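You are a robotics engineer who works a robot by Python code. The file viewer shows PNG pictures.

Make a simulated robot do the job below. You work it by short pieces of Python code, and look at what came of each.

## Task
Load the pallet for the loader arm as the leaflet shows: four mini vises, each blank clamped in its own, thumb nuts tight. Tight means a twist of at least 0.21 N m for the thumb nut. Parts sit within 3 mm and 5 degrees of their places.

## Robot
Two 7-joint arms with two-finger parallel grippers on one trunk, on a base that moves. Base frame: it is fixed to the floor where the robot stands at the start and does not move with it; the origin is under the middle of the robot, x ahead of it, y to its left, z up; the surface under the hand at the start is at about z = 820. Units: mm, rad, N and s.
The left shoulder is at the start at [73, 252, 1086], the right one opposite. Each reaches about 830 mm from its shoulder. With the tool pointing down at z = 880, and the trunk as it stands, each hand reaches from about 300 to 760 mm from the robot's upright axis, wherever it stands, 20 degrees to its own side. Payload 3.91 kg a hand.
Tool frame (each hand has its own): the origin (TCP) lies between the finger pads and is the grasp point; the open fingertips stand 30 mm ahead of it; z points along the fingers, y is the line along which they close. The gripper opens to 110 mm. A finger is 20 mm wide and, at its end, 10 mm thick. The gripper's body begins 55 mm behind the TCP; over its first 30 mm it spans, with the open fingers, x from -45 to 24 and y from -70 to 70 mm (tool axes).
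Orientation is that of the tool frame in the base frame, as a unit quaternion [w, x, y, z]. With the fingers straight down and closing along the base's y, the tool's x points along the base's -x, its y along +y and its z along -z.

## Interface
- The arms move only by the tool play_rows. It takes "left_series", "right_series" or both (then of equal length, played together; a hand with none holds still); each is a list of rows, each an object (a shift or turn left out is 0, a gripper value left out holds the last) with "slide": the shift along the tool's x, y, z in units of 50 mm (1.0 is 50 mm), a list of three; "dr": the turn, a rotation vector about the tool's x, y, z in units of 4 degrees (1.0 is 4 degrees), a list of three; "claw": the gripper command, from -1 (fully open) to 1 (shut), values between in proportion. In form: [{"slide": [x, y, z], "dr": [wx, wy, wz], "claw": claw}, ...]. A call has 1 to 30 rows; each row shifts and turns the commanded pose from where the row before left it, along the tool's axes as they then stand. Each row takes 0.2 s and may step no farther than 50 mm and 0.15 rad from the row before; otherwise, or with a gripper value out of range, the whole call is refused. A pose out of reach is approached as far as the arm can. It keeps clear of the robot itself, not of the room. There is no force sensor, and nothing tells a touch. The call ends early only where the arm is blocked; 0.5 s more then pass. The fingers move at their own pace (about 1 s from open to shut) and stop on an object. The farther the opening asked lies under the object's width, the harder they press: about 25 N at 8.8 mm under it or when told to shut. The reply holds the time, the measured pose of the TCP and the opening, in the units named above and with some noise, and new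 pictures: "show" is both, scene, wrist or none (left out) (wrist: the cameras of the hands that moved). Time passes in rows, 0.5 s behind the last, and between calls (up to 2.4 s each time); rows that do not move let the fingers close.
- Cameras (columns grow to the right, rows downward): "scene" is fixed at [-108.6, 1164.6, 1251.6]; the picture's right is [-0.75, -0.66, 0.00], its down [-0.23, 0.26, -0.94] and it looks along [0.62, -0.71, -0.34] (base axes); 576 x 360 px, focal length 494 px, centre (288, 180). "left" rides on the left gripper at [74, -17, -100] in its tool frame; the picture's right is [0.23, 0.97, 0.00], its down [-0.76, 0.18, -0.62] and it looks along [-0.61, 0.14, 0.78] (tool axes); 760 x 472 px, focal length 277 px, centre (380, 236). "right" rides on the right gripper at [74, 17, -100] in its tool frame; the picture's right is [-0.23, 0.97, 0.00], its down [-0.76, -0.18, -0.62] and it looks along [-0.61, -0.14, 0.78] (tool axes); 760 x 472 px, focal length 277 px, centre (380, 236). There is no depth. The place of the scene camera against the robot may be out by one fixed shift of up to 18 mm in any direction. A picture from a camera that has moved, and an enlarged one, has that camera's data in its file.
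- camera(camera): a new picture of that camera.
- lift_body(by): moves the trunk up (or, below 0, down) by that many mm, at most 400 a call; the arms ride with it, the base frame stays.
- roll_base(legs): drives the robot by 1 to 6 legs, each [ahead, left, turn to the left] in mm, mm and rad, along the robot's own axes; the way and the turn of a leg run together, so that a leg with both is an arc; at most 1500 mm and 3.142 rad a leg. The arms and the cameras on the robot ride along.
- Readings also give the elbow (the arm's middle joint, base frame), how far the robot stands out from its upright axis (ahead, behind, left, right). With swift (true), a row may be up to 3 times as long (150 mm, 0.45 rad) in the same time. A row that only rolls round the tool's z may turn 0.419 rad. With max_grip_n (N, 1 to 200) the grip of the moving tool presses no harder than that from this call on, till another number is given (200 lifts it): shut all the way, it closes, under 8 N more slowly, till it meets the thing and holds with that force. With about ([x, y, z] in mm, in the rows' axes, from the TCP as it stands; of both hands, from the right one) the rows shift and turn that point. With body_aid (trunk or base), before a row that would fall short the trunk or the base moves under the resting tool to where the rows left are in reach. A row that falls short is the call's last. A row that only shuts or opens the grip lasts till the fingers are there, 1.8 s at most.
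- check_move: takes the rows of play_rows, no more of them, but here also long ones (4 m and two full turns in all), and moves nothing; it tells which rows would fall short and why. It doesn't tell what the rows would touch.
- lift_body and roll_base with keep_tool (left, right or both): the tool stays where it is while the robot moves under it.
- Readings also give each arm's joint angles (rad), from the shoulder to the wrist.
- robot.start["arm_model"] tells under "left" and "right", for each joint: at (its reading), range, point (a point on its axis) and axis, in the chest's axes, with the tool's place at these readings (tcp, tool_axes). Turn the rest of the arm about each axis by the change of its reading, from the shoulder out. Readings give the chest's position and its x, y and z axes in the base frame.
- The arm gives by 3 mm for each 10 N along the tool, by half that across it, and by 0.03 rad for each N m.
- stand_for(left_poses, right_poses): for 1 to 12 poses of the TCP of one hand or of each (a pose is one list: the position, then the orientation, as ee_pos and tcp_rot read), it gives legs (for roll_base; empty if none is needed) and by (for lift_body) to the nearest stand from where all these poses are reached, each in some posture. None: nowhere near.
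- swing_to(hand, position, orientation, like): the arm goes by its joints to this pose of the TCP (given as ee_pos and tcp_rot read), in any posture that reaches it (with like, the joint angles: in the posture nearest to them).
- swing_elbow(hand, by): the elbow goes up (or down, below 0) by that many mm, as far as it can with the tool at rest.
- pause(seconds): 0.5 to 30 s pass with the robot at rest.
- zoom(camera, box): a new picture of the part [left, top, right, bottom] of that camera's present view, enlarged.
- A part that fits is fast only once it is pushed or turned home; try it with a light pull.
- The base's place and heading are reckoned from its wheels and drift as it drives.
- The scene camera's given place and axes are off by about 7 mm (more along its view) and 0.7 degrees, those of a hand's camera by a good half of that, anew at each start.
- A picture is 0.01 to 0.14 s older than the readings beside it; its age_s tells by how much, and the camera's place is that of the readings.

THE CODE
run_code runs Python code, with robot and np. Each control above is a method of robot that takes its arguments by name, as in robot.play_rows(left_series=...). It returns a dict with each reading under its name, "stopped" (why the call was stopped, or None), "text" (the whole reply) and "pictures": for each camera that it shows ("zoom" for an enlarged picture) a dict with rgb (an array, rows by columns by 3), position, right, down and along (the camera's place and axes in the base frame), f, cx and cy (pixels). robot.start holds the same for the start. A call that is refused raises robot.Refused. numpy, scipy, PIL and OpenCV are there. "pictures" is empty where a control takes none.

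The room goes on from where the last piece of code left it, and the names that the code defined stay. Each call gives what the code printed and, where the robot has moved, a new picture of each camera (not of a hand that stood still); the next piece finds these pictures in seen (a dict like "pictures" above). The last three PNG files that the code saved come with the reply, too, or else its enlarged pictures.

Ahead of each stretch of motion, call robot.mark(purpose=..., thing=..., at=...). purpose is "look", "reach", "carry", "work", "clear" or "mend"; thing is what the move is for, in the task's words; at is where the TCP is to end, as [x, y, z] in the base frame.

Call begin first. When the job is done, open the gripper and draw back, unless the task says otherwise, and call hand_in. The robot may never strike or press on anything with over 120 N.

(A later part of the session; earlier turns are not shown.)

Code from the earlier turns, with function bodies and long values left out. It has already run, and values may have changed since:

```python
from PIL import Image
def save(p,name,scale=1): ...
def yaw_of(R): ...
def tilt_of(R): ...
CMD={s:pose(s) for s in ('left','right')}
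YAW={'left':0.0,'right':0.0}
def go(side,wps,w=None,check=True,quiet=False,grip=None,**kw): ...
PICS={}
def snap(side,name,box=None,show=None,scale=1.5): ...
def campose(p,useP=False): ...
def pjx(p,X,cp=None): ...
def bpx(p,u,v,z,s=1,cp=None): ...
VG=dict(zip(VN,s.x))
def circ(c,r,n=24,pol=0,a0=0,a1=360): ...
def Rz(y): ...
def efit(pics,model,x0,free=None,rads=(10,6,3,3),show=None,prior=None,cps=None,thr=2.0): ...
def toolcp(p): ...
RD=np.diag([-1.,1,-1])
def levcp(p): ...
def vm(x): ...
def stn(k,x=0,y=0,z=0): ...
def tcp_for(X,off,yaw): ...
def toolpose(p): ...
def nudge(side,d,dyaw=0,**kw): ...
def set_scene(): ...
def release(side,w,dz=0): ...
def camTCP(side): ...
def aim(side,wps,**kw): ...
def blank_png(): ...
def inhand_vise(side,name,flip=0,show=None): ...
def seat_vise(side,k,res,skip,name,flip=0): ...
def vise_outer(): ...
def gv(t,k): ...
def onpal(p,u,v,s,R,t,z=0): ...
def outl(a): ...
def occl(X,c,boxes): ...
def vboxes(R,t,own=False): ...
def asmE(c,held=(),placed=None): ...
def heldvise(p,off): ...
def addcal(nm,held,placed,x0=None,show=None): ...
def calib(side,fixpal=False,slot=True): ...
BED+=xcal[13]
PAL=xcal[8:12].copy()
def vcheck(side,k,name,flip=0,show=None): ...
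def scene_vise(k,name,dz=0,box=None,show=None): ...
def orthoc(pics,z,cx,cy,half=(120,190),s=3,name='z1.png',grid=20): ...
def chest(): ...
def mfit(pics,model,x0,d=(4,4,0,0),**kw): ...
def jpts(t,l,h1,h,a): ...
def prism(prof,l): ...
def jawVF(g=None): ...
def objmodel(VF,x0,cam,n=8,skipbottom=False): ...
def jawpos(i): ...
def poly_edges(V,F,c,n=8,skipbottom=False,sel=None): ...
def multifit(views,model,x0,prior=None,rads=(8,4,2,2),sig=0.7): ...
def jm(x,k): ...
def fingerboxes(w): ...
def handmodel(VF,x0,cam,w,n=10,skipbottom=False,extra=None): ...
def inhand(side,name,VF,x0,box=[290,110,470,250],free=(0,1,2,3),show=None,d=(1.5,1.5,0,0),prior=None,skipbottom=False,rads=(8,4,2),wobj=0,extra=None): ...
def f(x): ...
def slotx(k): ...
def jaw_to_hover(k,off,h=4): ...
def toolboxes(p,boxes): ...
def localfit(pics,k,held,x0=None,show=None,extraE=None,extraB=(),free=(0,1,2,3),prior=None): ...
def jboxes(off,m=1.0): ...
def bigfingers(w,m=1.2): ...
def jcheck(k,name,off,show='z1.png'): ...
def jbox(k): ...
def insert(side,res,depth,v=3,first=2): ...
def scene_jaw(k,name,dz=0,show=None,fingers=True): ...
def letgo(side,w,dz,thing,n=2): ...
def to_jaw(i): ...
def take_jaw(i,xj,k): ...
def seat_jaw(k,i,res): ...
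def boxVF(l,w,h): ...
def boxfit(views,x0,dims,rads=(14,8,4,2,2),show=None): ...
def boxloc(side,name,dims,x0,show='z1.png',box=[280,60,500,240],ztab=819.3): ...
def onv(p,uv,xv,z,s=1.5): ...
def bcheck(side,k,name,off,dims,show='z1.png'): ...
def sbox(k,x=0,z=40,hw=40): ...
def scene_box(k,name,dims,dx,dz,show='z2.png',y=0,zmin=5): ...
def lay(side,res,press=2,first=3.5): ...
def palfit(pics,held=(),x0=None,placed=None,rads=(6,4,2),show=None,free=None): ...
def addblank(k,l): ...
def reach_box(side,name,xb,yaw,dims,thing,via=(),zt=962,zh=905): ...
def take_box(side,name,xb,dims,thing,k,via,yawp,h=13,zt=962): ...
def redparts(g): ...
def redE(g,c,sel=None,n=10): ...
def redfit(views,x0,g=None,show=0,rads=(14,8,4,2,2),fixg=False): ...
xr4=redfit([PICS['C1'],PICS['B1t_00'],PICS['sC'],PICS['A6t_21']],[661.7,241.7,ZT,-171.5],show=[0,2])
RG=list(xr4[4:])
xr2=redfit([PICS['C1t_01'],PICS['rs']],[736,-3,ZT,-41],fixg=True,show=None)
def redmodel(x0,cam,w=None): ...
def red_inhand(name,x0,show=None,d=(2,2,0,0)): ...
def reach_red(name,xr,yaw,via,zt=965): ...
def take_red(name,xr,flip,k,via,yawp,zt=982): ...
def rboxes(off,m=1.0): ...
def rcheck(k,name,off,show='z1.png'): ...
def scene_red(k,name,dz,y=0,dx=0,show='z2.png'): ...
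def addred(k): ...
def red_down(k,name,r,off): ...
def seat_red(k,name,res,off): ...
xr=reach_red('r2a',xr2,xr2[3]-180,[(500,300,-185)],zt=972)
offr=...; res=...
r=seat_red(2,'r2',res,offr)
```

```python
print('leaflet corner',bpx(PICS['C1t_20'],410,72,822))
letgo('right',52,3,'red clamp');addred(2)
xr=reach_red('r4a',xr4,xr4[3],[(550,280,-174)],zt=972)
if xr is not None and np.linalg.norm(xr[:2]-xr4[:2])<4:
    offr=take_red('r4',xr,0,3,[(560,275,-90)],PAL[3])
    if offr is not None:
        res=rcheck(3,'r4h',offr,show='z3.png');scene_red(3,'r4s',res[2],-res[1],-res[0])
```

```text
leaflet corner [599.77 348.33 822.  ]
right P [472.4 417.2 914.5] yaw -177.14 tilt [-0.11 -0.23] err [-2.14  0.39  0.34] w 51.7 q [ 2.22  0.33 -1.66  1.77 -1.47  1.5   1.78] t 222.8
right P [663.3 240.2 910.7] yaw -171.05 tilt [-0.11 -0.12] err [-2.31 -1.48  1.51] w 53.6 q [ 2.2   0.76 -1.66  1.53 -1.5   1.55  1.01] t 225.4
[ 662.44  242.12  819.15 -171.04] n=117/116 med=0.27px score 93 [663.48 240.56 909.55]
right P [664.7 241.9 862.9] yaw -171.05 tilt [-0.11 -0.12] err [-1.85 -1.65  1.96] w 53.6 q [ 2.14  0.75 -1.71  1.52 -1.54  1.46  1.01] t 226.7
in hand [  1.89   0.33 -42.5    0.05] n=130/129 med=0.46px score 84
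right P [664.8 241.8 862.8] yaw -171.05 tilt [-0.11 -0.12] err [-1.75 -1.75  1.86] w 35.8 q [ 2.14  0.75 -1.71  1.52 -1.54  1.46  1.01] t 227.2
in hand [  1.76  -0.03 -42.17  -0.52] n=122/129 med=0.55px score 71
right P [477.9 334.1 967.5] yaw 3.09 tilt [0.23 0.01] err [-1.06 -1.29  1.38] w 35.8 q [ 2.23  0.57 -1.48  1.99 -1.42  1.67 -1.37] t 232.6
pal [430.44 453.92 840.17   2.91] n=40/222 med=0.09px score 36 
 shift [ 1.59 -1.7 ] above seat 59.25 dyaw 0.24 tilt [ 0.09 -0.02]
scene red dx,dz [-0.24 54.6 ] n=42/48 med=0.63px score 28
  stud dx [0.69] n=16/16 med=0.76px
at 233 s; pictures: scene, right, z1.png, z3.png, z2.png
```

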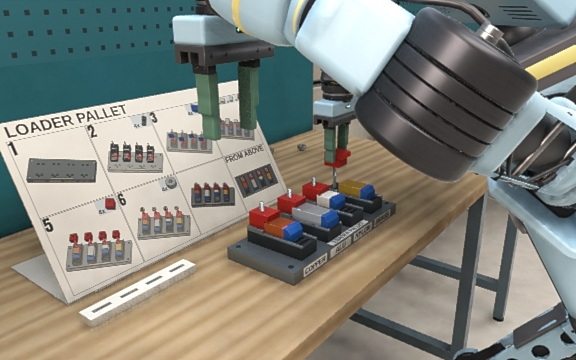

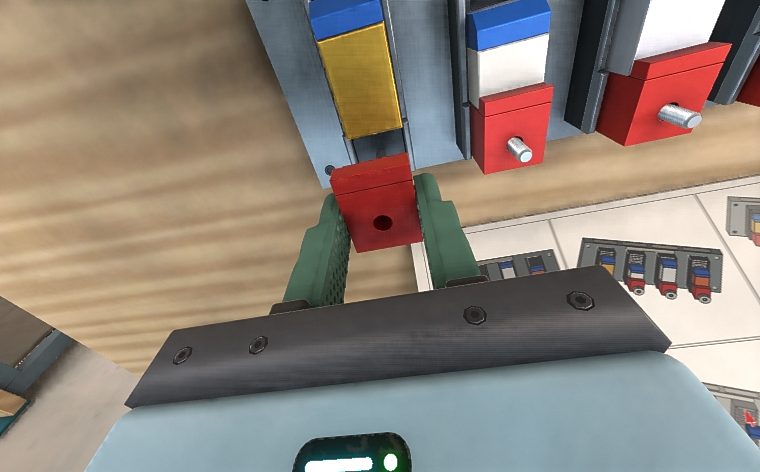

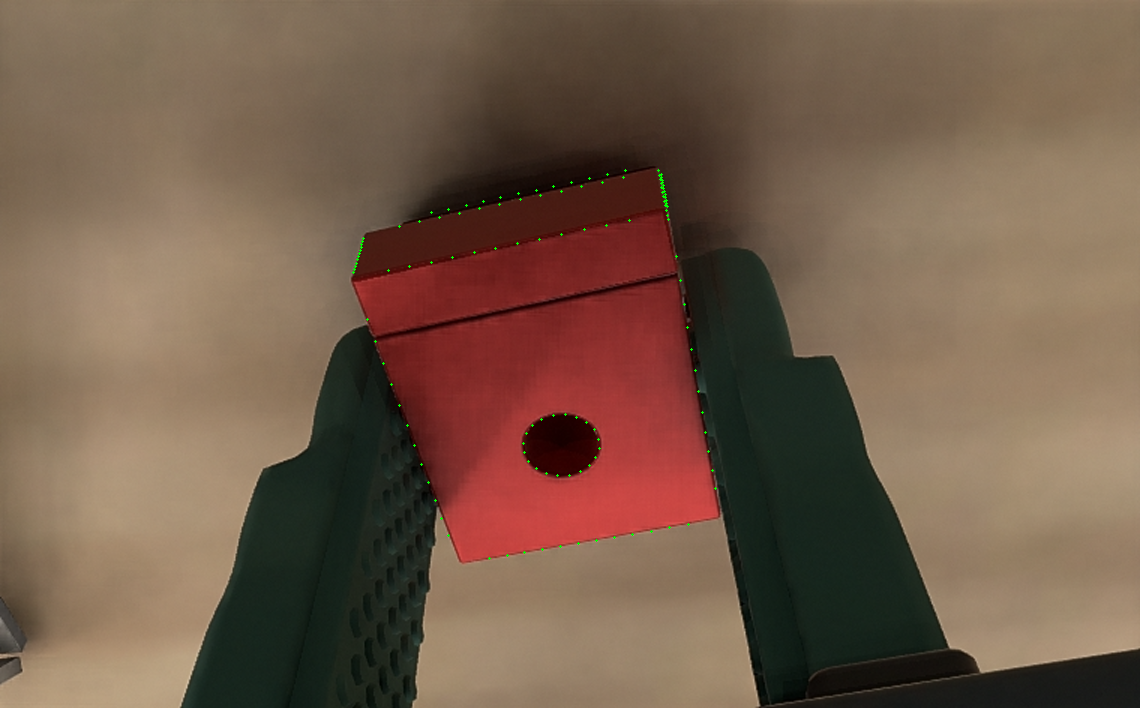

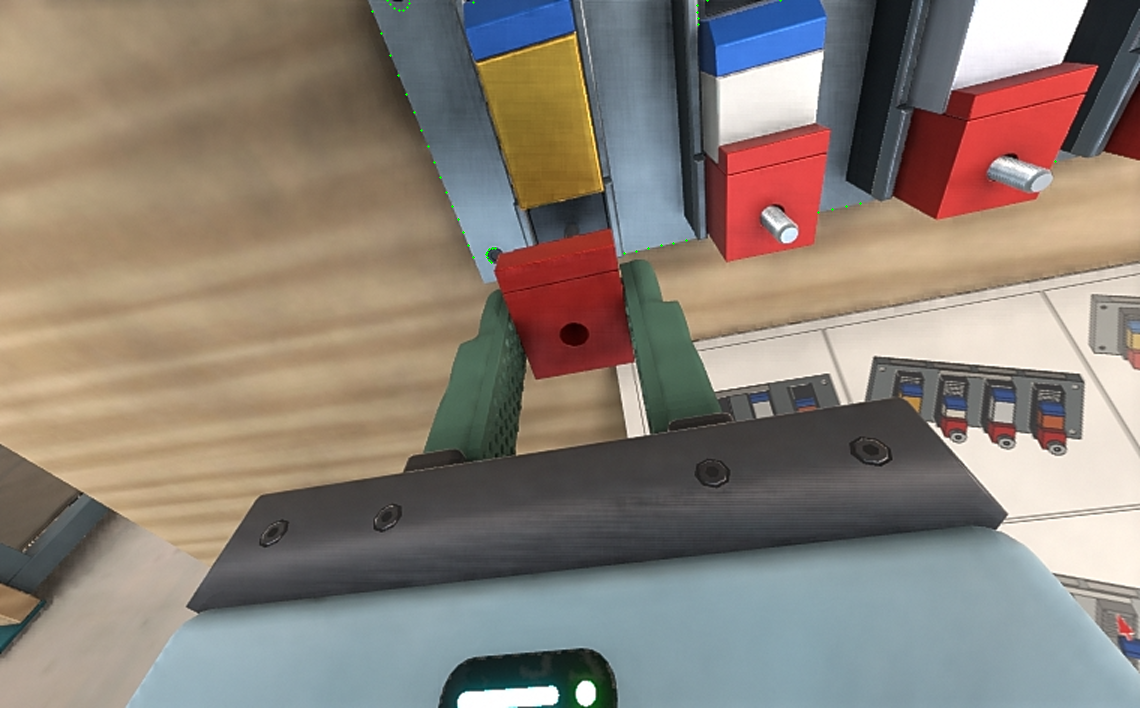

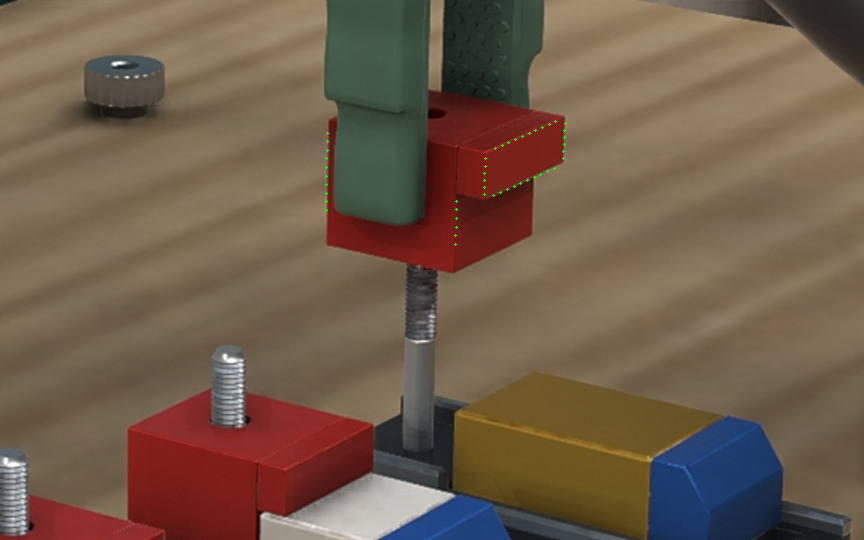

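```python
import inspect
f=snap('right','r3now',show='z1.png')
s=snap('scene','sc_now',show='z2.png',scale=2)
print(offr,RG,VG,PAL)
```

```text
[  1.76  -0.03 -42.17  -0.4 ] [20.3, np.float64(16.344198848383833), np.float64(35.73458632173489), np.float64(31.35646870093003), 7.45, np.float64(19.843588581325328), np.float64(4.748380558138834)] {'L': 123.05957562780493, 'W': 44.71236567793934, 'Hb': 23.14173550569766, 's0': np.float64(-50.401236212646964), 'sp': 12.0, 'sw': 7.4790164912542485, 'sl': 30.53668796865167, 'xs': 43.95, 'zs': 52.87326137288022, 'st': 4.489933825049883, 'p1': -38.97457666451212, 'p2': 39.03258420273881, 'py': 12.981124311703422, 'pz': -35.71534879458712, 'xstep': 24.510381587910818} [428.14 454.79 844.2    2.87]
at 233 s; pictures: z1.png, z2.png
```

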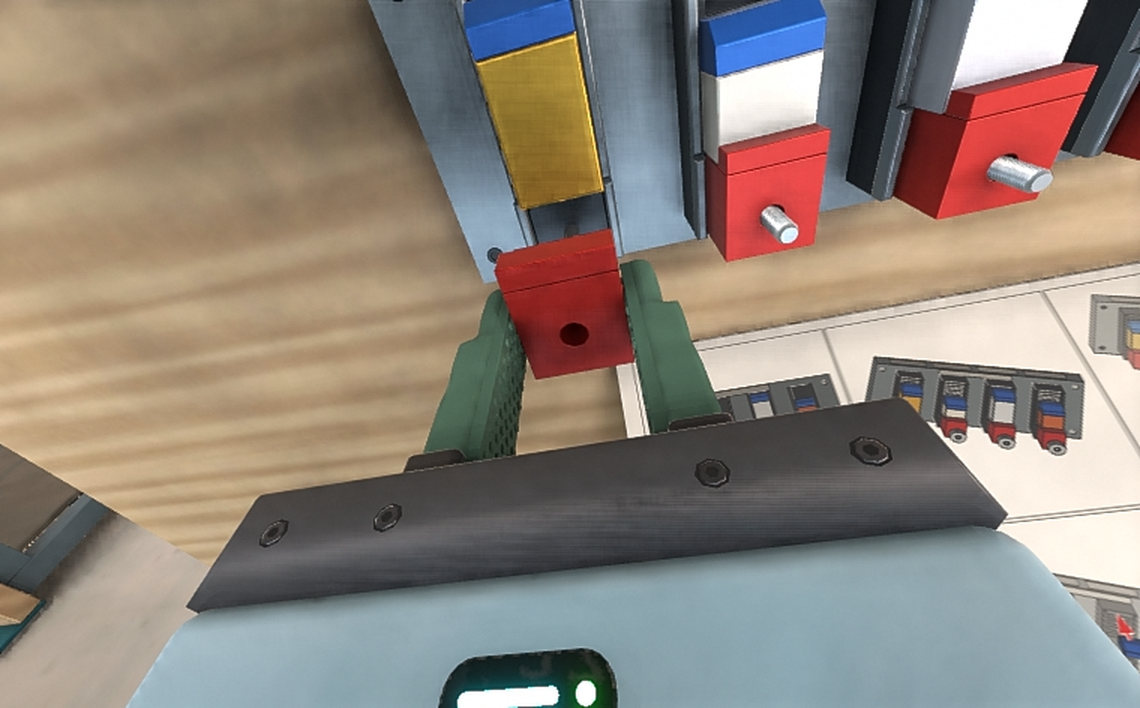

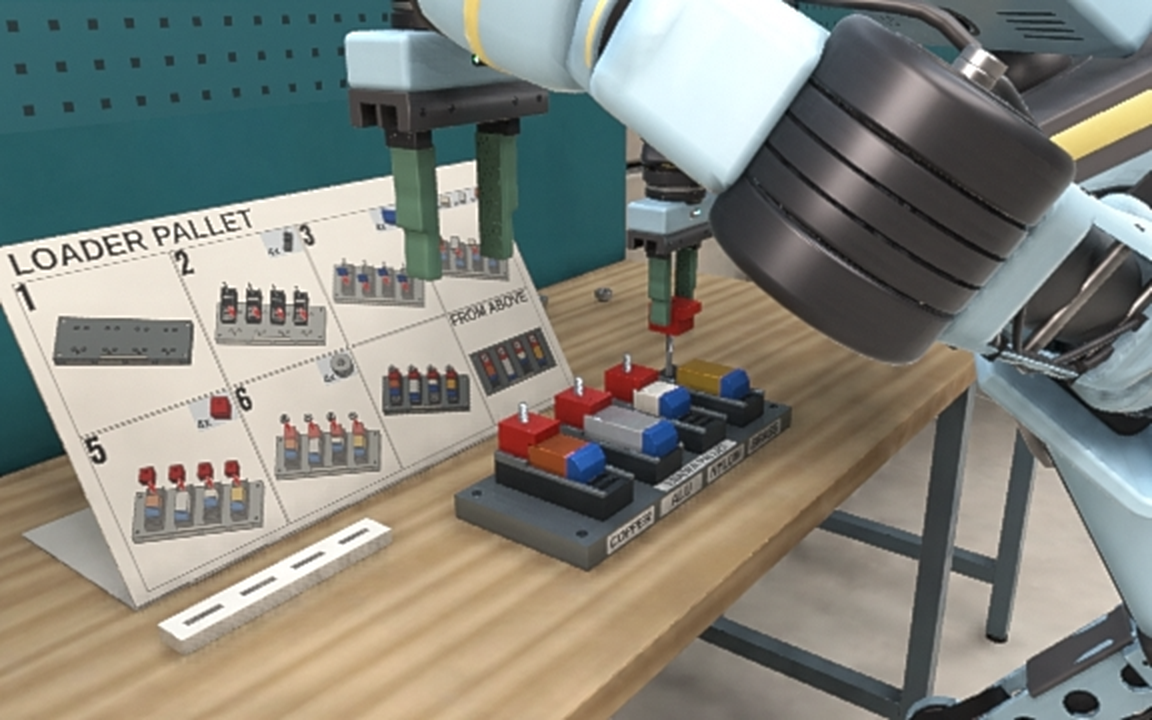

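```python
f=PICS['r3now']
held=toolboxes(f,rboxes(offr)+bigfingers(f['w']))
xp,info,E=palfit([f],held,show='z1.png',free=[0,1,3]);print(xp,info)
print([k for k in PICS if k.startswith('r') ][-30:])
z=snap('right','r3z',[280,0,520,240*472/760+40],show='z2.png')
```

```text
[428.46 455.27 844.2    2.92] n=37/222 med=0.07px score 33
['r1s', 'r1if', 'r1jf', 'r1u', 'r3a', 'r3c', 'r3d', 'r3hf', 'r3s', 'r3if', 'r3t', 'r3i2f', 'r3t2', 'r3jf', 'r3u', 'r2a', 'r2c', 'r2d', 'r2hf', 'r2s', 'r2h2f', 'r2if', 'r2jf', 'r2u', 'r4a', 'r4c', 'r4d', 'r4hf', 'r4s', 'r3now']
at 233 s; pictures: z1.png, z2.png
```

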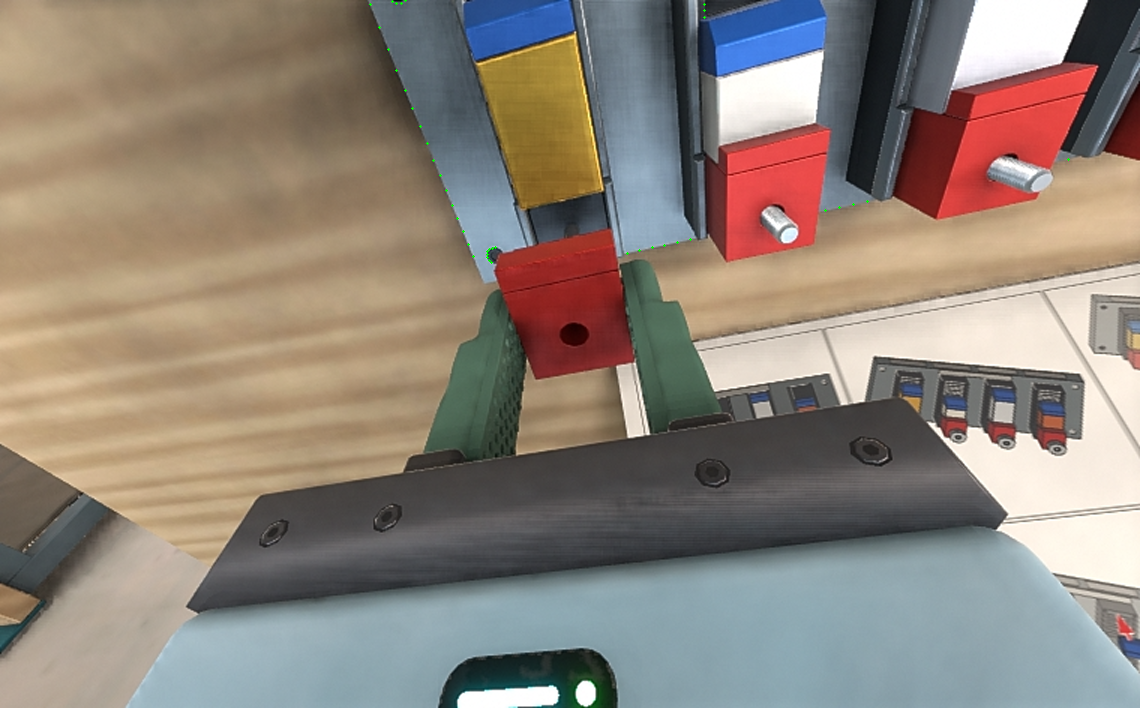

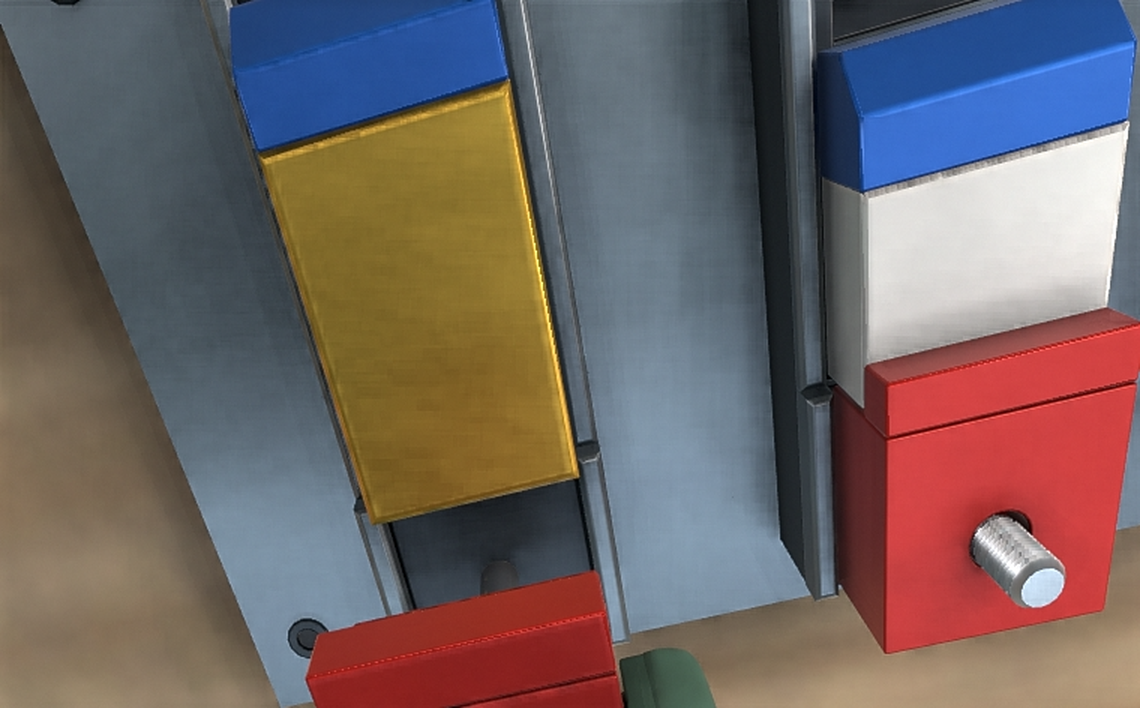

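```python
def shift_from(xp,f,k,off):
    Pt,Rt=toolpose(f);c=Rz(xp[3]).T@(Pt+Rt@RD@np.array(off[:3])-xp[:3])
    d=np.array([VG['xs'],(1.5-k)*82,BED+4.5])-c;dy=(xp[3]-yaw_of(Rt)-off[3]+180)%360-180;dw=Rz(xp[3])@d
    return np.r_[dw[:2],-d[2],dy]
print(shift_from(xp,f,3,offr))
z2=snap('right','tip2',[490,120,570,170],show='z1.png',scale=1)
z1=snap('right','tip1',[640,90,720,140],show='z2.png',scale=1)
for nm,k in(('tip2',2),('tip1',1)):
    print(pjx(PICS[nm],stn(k,VG['xs'],0,BED+53.3)))
```

```text
[-0.36 -0.34 55.22  0.25]
[[329.83 331.36]]
[[496.16 285.33]]
at 233 s; pictures: z1.png, z2.png
```

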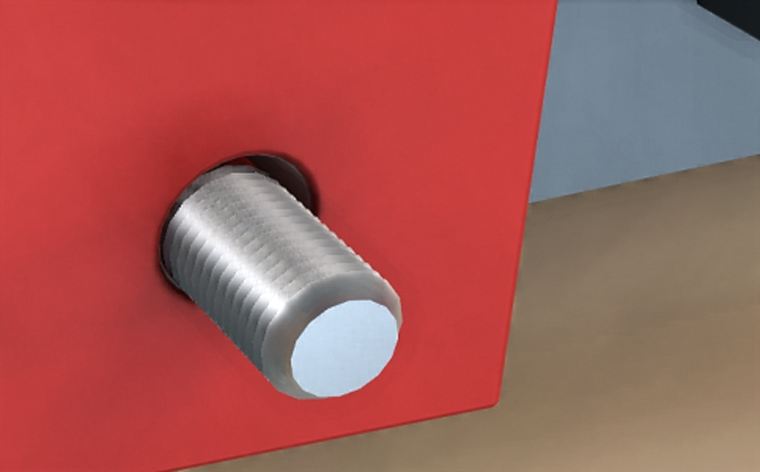

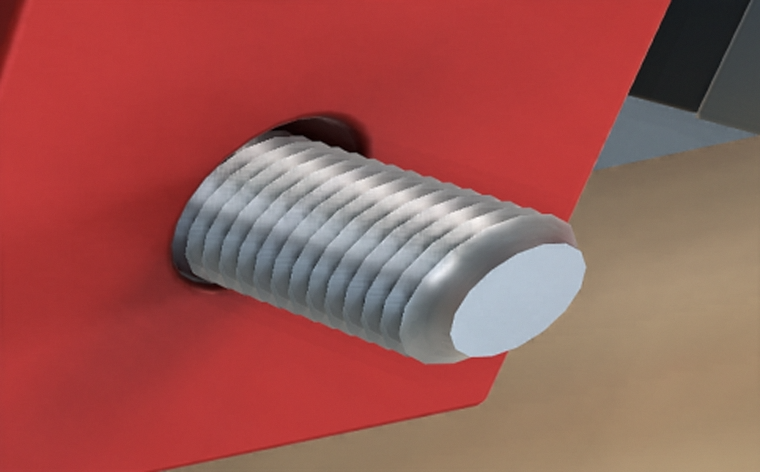

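```python
f=PICS['r3now'];Pt,Rt=toolpose(f);cp=campose(f)
def tipfit(p,k,cp,z):
    x0=bpx(p,*{2:(344.5,348.5),1:(518,300)}[k],z,cp=cp)
    x,info=efit([p],lambda x:circ([x[0],x[1],z],x[2],30),[x0[0],x0[1],2.9],rads=(6,3),cps=[cp]);return x
for z in (920,920.8,921.5,922.5):
    a=tipfit(PICS['tip2'],2,cp,z);b=tipfit(PICS['tip1'],1,cp,z);s3=2*a[:2]-b[:2]
    hole=Pt+Rt@RD@np.array(offr[:3])
    print(z,a,b,'pitch %.2f'%np.linalg.norm(a[:2]-b[:2]),'ang %.2f'%np.degrees(np.arctan2(-(b-a)[0],(b-a)[1])),'s3',s3,'shift',s3-hole[:2],'gap',hole[2]-z, 'alt', a[:2]-82*Rz(2.87)[:2,1]-hole[:2])
# re-verify the clamp in hand
c,R=levcp(f)
x,info=efit([f],redmodel(offr,c,f['w']),offr,cps=[(c,R)],rads=(3,2),show='z1.png');print(x,info)
```

```text
920 [475.81 417.43   3.01] [471.5  500.37   3.  ] pitch 83.05 ang 2.97 s3 [480.11 334.49] shift [ 1.13 -0.51] gap 7.248676982856978 alt [0.93 0.53]
920.8 [475.39 417.06   2.99] [471.11 499.55   2.99] pitch 82.60 ang 2.97 s3 [479.67 334.57] shift [ 0.69 -0.44] gap 6.448676982857023 alt [0.52 0.15]
921.5 [475.03 416.73   2.98] [470.77 498.83   2.97] pitch 82.21 ang 2.97 s3 [479.29 334.63] shift [ 0.31 -0.38] gap 5.748676982856978 alt [ 0.16 -0.18]
922.5 [474.52 416.26   2.96] [470.29 497.8    2.95] pitch 81.65 ang 2.97 s3 [478.75 334.72] shift [-0.23 -0.29] gap 4.748676982856978 alt [-0.36 -0.65]
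[  1.86  -0.11 -42.42  -0.6 ] n=105/119 med=0.37px
at 233 s; pictures: z1.png
```

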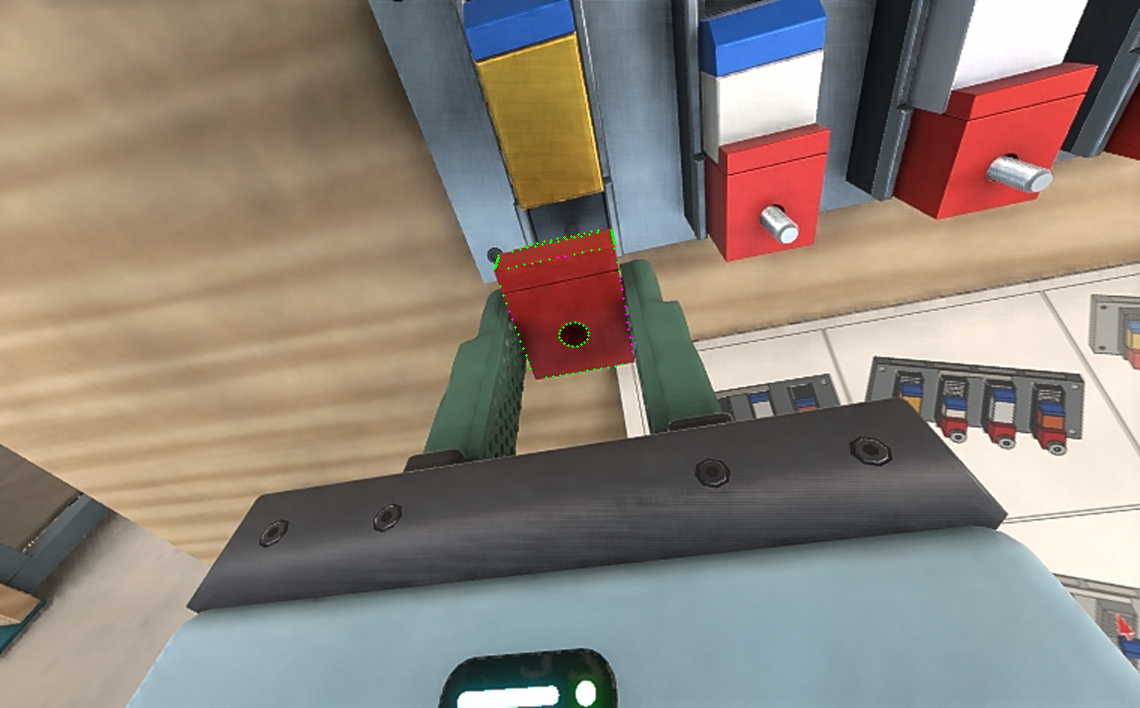

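```python
ZTIP=921.3
def tips(name,ks):
    """positions of stud tips ks, in the frame of picture name+'f'"""
    f=PICS[name+'f'];cp=campose(f);out={}
    for k in ks:
        X=stn(k,VG['xs'],0,ZTIP-PAL[2]);u=pjx(f,X,cp)[0]
        if not(30<u[0]<730 and 20<u[1]<450): continue
        x0=int(np.clip(u[0]-60,0,640));y0=int(np.clip(u[1]-37,0,397))
        p=snap('right',name+'tip%d'%k,[x0,y0,x0+120,y0+75])
        g=p['rgb'].astype(float)
        x,info=mfit([p],lambda x:circ([x[0],x[1],ZTIP],2.98,30),[X[0],X[1]],d=(1.2,1.2),rads=(8,4,2),cps=[cp]);out[k]=(x,info,p)
    return out
def rcheck(k,name,off,show='z1.png'):
    f=snap('right',name+'f');held=toolboxes(f,rboxes(off)+bigfingers(f['w']))
    xp,info,E=palfit([f],held,show=show,free=[0,1,3]);r=shift_from(xp,f,k,off);print('pal',xp,info,r)
    T=tips(name,(1,2));Pt,Rt=toolpose(f);hole=Pt+Rt@RD@np.array(off[:3]);c=campose(f)[0]
    if len(T)==2:
        a,b=[np.r_[T[j][0],ZTIP] for j in(2,1)];s=82/np.linalg.norm(a-b);s3=c+(2*a-b-c)*s;d=s3-hole
        print('tips',T[2][:2],T[1][:2],'s %.4f'%s,'shift',d[:2],'gap %.2f'%-d[2])
        if abs(s-1)<0.02: r=np.r_[(r[:2]+d[:2])/2,(r[2]+49.2-d[2])/2,r[3]]
    print(' ->',r,'tilt',tilt_of(Rt));return r
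res=rcheck(3,'r4x',offr,show=None)
if np.abs(res[:2]).max()<1 and 53.5<res[2]<56.5:
    r=seat_red(3,'r4',res,offr)
```

```text
pal [428.46 455.27 844.2    2.92] n=37/222 med=0.09px score 33 [-0.37 -0.34 55.22  0.25]
tips (array([475.13, 416.8 ]), 'n=30/30 med=0.10px score 29') (array([470.86, 499.01]), 'n=30/30 med=0.15px score 29') s 0.9961 shift [ 0.11 -0.37] gap 5.38
 -> [-0.13 -0.35 54.9   0.25] tilt [ 0.09 -0.02]
right P [477.6 333.9 963.4] yaw 3.55 tilt [0.11 0.  ] err [-1.24 -1.14  1.18] w 35.8 q [ 2.22  0.57 -1.48  1.99 -1.43  1.67 -1.38] t 233.4
pal [428.48 455.81 844.2    2.95] n=37/222 med=0.07px score 33 [-1.28  0.47 50.4  -0.23]
tips (array([475.09, 416.57]), 'n=30/30 med=0.16px score 29') (array([470.84, 498.3 ]), 'n=30/30 med=0.24px score 27') s 1.0020 shift [-0.48  0.06] gap 1.42
 -> [-0.88  0.27 50.51 -0.23] tilt [0.08 0.01]
right P [475.6 334.1 958.9] yaw 3.67 tilt [0.34 0.01] err [-2.36 -1.21  2.49] w 35.8 q [ 2.21  0.57 -1.49  2.   -1.44  1.66 -1.37] t 234.5
pal [427.92 455.97 844.2    2.98] n=34/215 med=0.08px score 30 [-0.63  0.77 43.85 -0.17]
tips (array([474.6 , 416.24]), 'n=30/30 med=0.34px score 26') (array([470.41, 497.59]), 'n=30/30 med=0.35px score 24') s 1.0067 shift [0.49 0.16] gap -4.51
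 -> [-0.07  0.47 44.27 -0.17] tilt [0.27 0.06]
right P [477.3 334.5 914.4] yaw 3.55 tilt [0.23 0.01] err [-1.01 -1.13  4.76] w 35.9 q [ 2.13  0.58 -1.53  2.01 -1.53  1.61 -1.37] t 236.3
pal [427.8 455.6 844.2   2.9] n=27/203 med=0.07px score 24 [-0.7   0.4   0.   -0.23]
 -> [-0.7   0.4   0.   -0.23] tilt [0.03 0.13]
scene red dx,dz [-0.1   0.73] n=47/48 med=0.48px score 35
at 236 s; pictures: scene, right, z3.png
```

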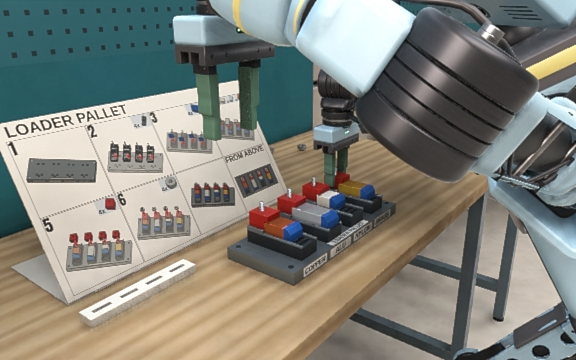

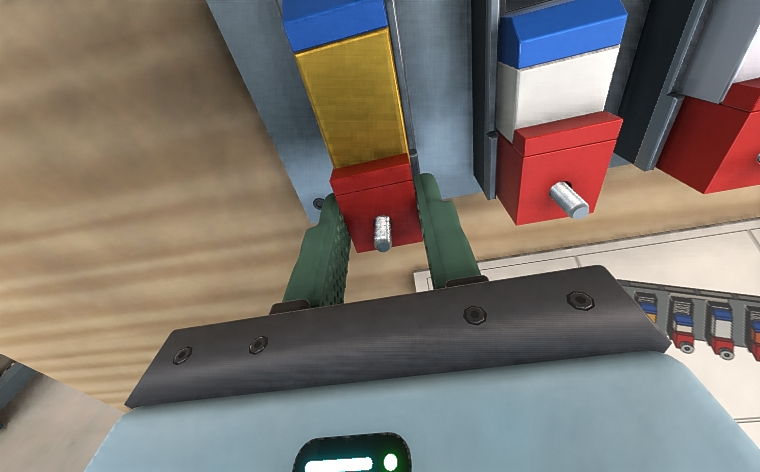

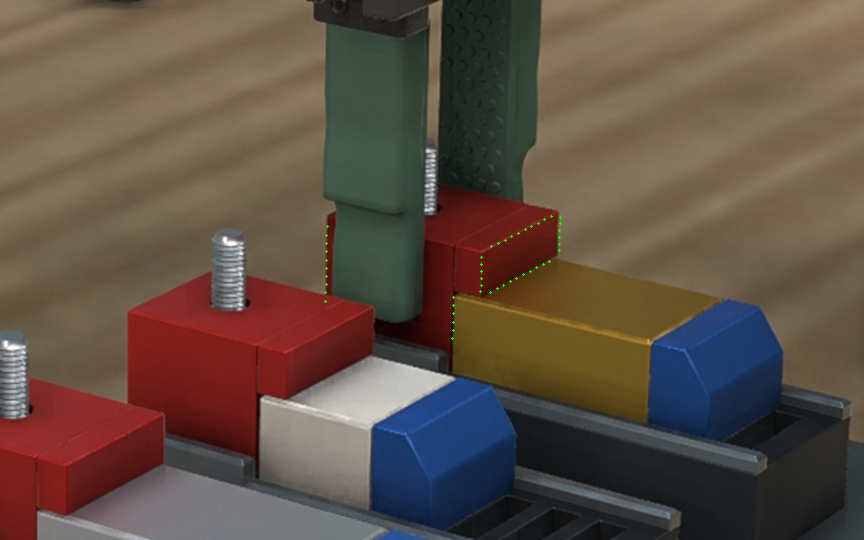

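```python
letgo('right',52,3,'red clamp'); addred(3)
print([k for k in PICS if k[0] in 'AB'])
for k in PICS:
    if k[0] in 'AB': print(k,PICS[k]['side'],PICS[k].get('P'),PICS[k].get('base'))
NUT0=np.array([[359,-186],[374,-44],[812,40],[858,145]],float)
s=snap('scene','sc_now')
for n in NUT0: print(pjx(s,[*n,830]))
# which recent pictures show the nuts largest?
for i,n in enumerate(NUT0):
    L=[]
    for k,p in PICS.items():
        if not isinstance(p,dict) or 'rgb' not in p or p.get('side')=='scene': continue
        if p.get('base') is None or abs(p['base'][1]-264)>5: continue
        c,R=campose(p);Y=(np.r_[n,830]-c)@R
        if Y[2]<10: continue
        u=pjx(p,[*n,830])[0];h,w=p['rgb'].shape[:2]
        if 10<u[0]<w-10 and 10<u[1]<h-10: L.append((round(p['f']/Y[2],2),k,u.round()))
    print(i,sorted(L,key=lambda a:-a[0])[:6])
```

```text
right P [476.9 333.3 912.7] yaw 3.55 tilt [0.23 0.12] err [-1.41 -2.33  0.06] w 52.0 q [ 2.13  0.58 -1.54  2.01 -1.54  1.61 -1.37] t 236.9
['A1', 'A1a', 'A1b', 'A1s', 'A2', 'A2b', 'A2s', 'A3', 'A3s', 'A4', 'A4b', 'A4s', 'A5', 'A6', 'A6t_00', 'A6t_01', 'A6t_10', 'A6t_11', 'A6t_20', 'A6t_21', 'B1', 'B1f', 'B1t_00', 'B1t_01', 'B1t_10', 'B1t_11', 'B1t_20', 'B1t_21', 'B2', 'B3']
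A1 right [ 505.9 -120.1  958.8] [-0.0, 1.1, -0.0]
A1a right [ 505.9 -120.1  958.8] [-0.0, 1.1, -0.0]
A1b right [ 505.9 -120.1  958.8] [-0.0, 1.1, -0.0]
A1s scene None [-0.0, 1.1, -0.0]
A2 right [466.6 -63.5 893.5] [-0.0, 1.1, -0.0]
A2b right [466.6 -63.5 893.5] [-0.0, 1.1, -0.0]
A2s scene None [-0.0, 1.1, -0.0]
A3 right [466.7 -63.5 893.7] [-0.0, 1.1, -0.0]
A3s scene None [-0.0, 1.1, -0.0]
A4 right [457.7 -53.8 871.7] [-0.0, 1.1, -0.0]
A4b right [457.7 -53.8 871.7] [-0.0, 1.1, -0.0]
A4s scene None [-0.0, 1.1, -0.0]
A5 right [458.5 -54.2 872.3] [-0.0, 1.1, -0.0]
A6 right [449.9  41.3 985.9] [-0.0, 1.1, -0.0]
A6t_00 right [449.9  41.3 985.9] [-0.0, 1.1, -0.0]
A6t_01 right [449.9  41.3 985.9] [-0.0, 1.1, -0.0]
A6t_10 right [449.9  41.3 985.9] [-0.0, 1.1, -0.0]
A6t_11 right [449.9  41.3 985.9] [-0.0, 1.1, -0.0]
A6t_20 right [449.9  41.3 985.9] [-0.0, 1.1, -0.0]
A6t_21 right [449.9  41.3 985.9] [-0.0, 1.1, -0.0]
B1 right [780.8 185.2 951. ] [29.6, 264.0, 0.399]
B1f right [780.8 185.2 951. ] [29.6, 264.0, 0.399]
B1t_00 right [780.8 185.2 951. ] [29.6, 264.0, 0.399]
B1t_01 right [780.8 185.2 951. ] [29.6, 264.0, 0.399]
B1t_10 right [780.8 185.2 951. ] [29.6, 264.0, 0.399]
B1t_11 right [780.8 185.2 951. ] [29.6, 264.0, 0.399]
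B1t_20 right [780.8 185.2 951. ] [29.6, 264.0, 0.399]
B1t_21 right [780.8 185.2 951. ] [29.6, 264.0, 0.399]
B2 right [785.1 185.5 870.9] [29.6, 264.0, 0.399]
B3 right [785.4 185.4 871. ] [29.6, 264.0, 0.399]
[[475.55 160.79]]
[[449.53 172.34]]
[[301.8 149.7]]
[[267.65 154.69]]
0 [(np.float64(0.57), 'J0if', array([280., 423.])), (np.float64(0.56), 'J0hf', array([280., 416.])), (np.float64(0.55), 'B1f', array([195., 387.])), (np.float64(0.52), 'J1if', array([267., 439.])), (np.float64(0.51), 'J1hf', array([269., 432.])), (np.float64(0.47), 'J2h2f', array([286., 448.]))]
1 [(np.float64(0.69), 'J0if', array([296., 391.])), (np.float64(0.68), 'J0hf', array([296., 383.])), (np.float64(0.67), 'B1f', array([145., 345.])), (np.float64(0.62), 'J1if', array([279., 413.])), (np.float64(0.61), 'J1hf', array([281., 405.])), (np.float64(0.55), 'J2if', array([297., 432.]))]
2 [(np.float64(2.46), 'B1t_11', array([530., 304.])), (np.float64(2.18), 'C1t_11', array([172., 395.])), (np.float64(1.65), 'B1', array([480., 422.])), (np.float64(0.91), 'B1f', array([435., 262.])), (np.float64(0.8), 'C1f', array([303., 296.])), (np.float64(0.77), 'brif', array([ 87., 370.]))]
3 [(np.float64(3.2), 'B1t_10', array([649., 453.])), (np.float64(3.2), 'B1t_11', array([649.,  46.])), (np.float64(2.92), 'B2', array([619., 334.])), (np.float64(2.92), 'B3', array([618., 333.])), (np.float64(2.14), 'B1', array([560., 249.])), (np.float64(2.09), 'C1t_11', array([415., 429.]))]
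at 237 s; pictures: scene, right
```

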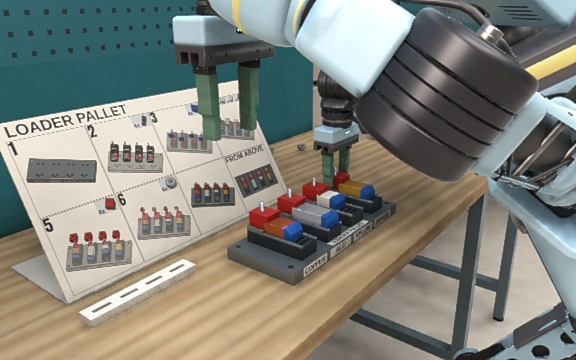

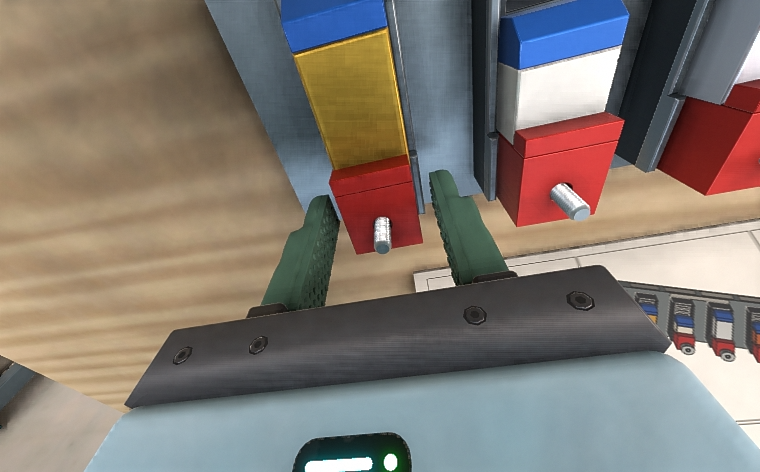

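```python
def crop(p,box,s):
    im=Image.fromarray(p['rgb'].astype(np.uint8)).crop(box);return im.resize((int(im.width*s),int(im.height*s)),Image.LANCZOS)
save(PICS['B1t_11'],'z1.png',1.5)
save(PICS['A1b'],'z2.png',1.5)
a=snap('scene','lf6',[120,170,200,250]);b=snap('scene','n3s',[255,135,315,165])
ia=Image.fromarray(a['rgb'].astype(np.uint8));ib=Image.fromarray(b['rgb'].astype(np.uint8));print(ia.size,ib.size)
W=Image.new('RGB',(ia.width+ib.width,max(ia.height,ib.height)));W.paste(ia,(0,0));W.paste(ib,(ia.width,0));W.save('z3.png')
```

```text
(576, 360) (576, 360)
at 237 s; pictures: z1.png, z2.png, z3.png
```

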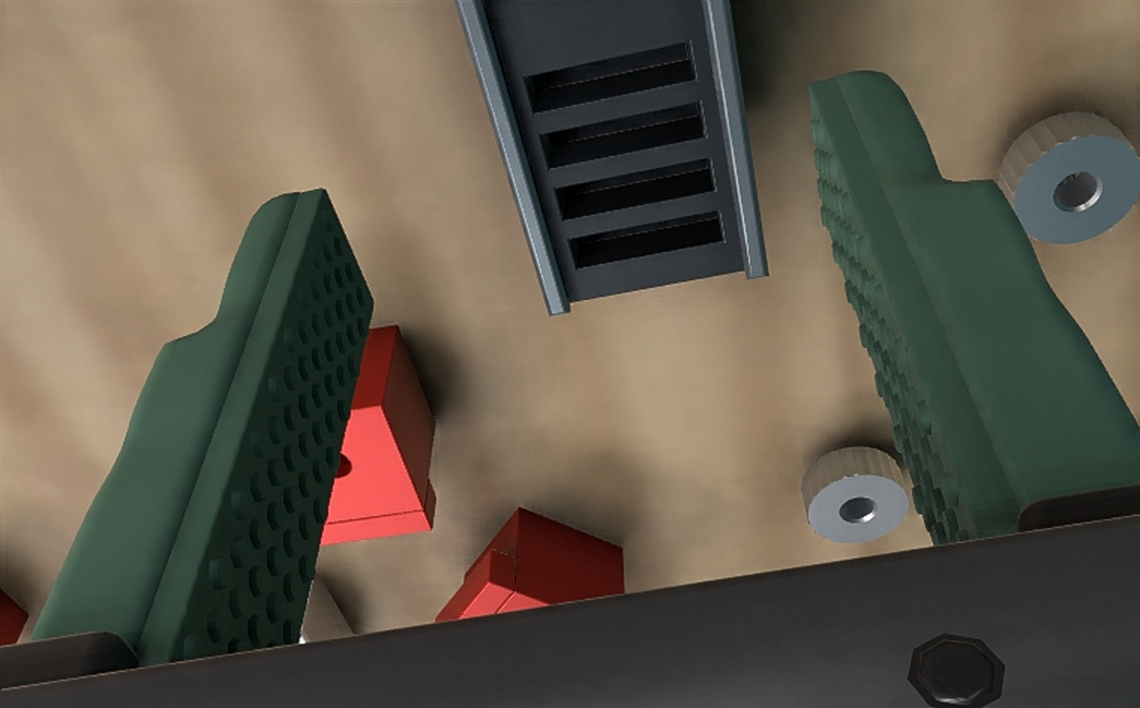

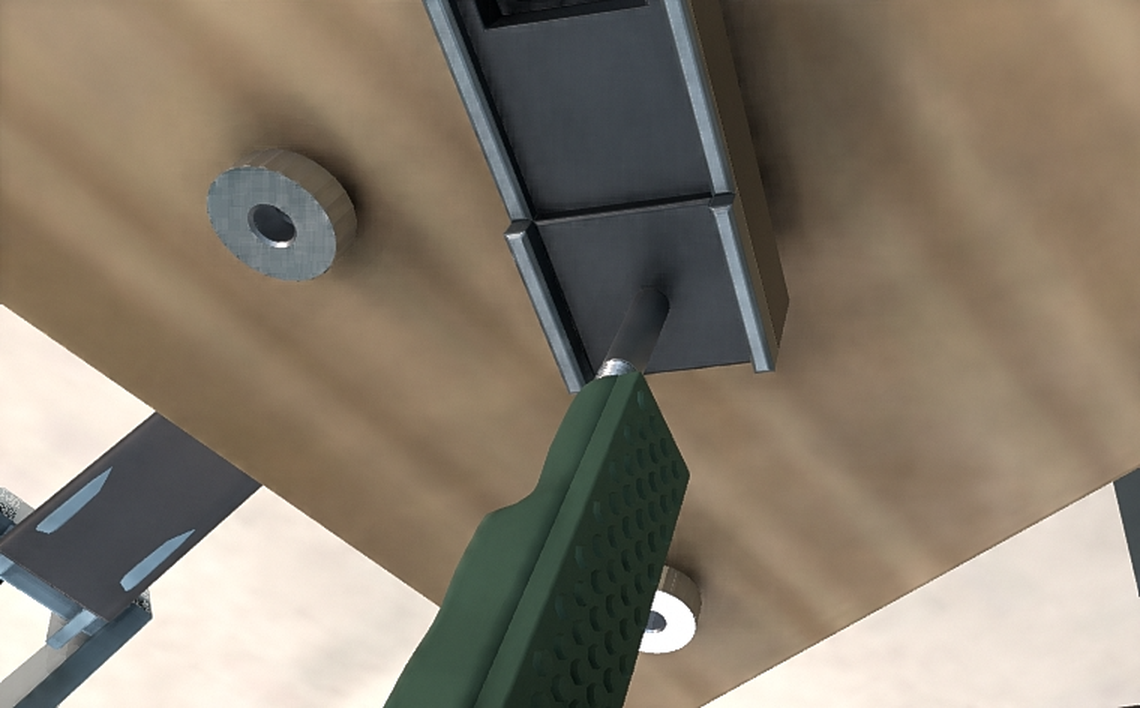

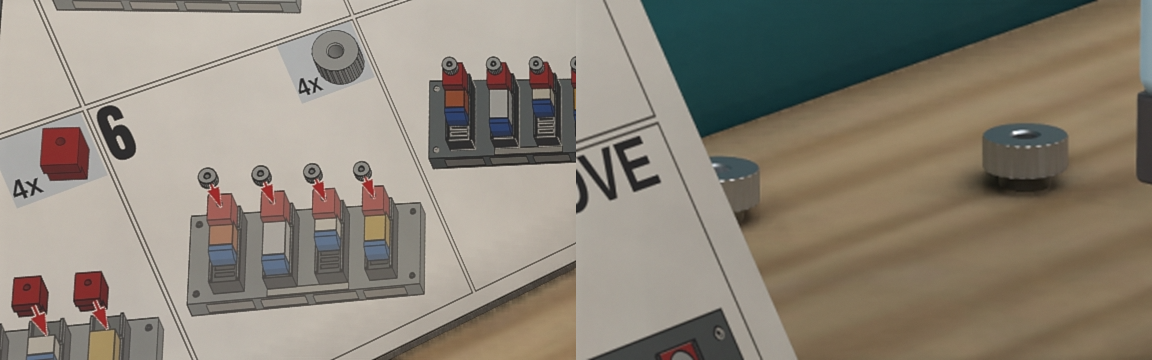

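```python
L=[]
for k,p in PICS.items():
    if isinstance(p,dict) and p.get('P') is not None and p['P'][0]>640: L.append((k,p['P'].round(),round(yaw_of(p['R'])),p['base']))
for l in L: print(l)
save(PICS['B1f'],'z1.png',1.5);save(PICS['C1f'],'z2.png',1.5)
w=snap('scene','wall',[250,100,350,165],show='z3.png',scale=2)
```

```text
('C2', array([642., 169., 871.]), 2, [29.6, 264.0, 0.399])
('C3', array([642., 168., 871.]), 2, [29.6, 264.0, 0.399])
('B1', array([781., 185., 951.]), -89, [29.6, 264.0, 0.399])
('B1f', array([781., 185., 951.]), -89, [29.6, 264.0, 0.399])
('B1t_00', array([781., 185., 951.]), -89, [29.6, 264.0, 0.399])
('B1t_01', array([781., 185., 951.]), -89, [29.6, 264.0, 0.399])
('B1t_10', array([781., 185., 951.]), -89, [29.6, 264.0, 0.399])
('B1t_11', array([781., 185., 951.]), -89, [29.6, 264.0, 0.399])
('B1t_20', array([781., 185., 951.]), -89, [29.6, 264.0, 0.399])
('B1t_21', array([781., 185., 951.]), -89, [29.6, 264.0, 0.399])
('B2', array([785., 186., 871.]), -89, [29.6, 264.0, 0.399])
('B3', array([785., 185., 871.]), -89, [29.6, 264.0, 0.399])
('ny1', array([742., -80., 903.]), -85, [29.6, 264.0, 0.399])
('nyc', array([742., -78., 859.]), -86, [29.6, 264.0, 0.399])
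('nyd', array([742., -78., 859.]), -86, [29.6, 264.0, 0.399])
('r3a', array([700.,  81., 911.]), -91, [29.6, 264.0, 0.399])
('r3c', array([698.,  82., 860.]), -91, [29.6, 264.0, 0.399])
('r3d', array([698.,  82., 860.]), -91, [29.6, 264.0, 0.399])
('r2a', array([735.,  -3., 907.]), 138, [29.6, 264.0, 0.399])
('r2c', array([732.,   2., 862.]), 138, [29.6, 264.0, 0.399])
('r2d', array([732.,   2., 862.]), 138, [29.6, 264.0, 0.399])
('r4a', array([663., 240., 911.]), -171, [29.6, 264.0, 0.399])
('r4c', array([665., 242., 863.]), -171, [29.6, 264.0, 0.399])
('r4d', array([665., 242., 863.]), -171, [29.6, 264.0, 0.399])
at 237 s; pictures: z1.png, z2.png, z3.png
```

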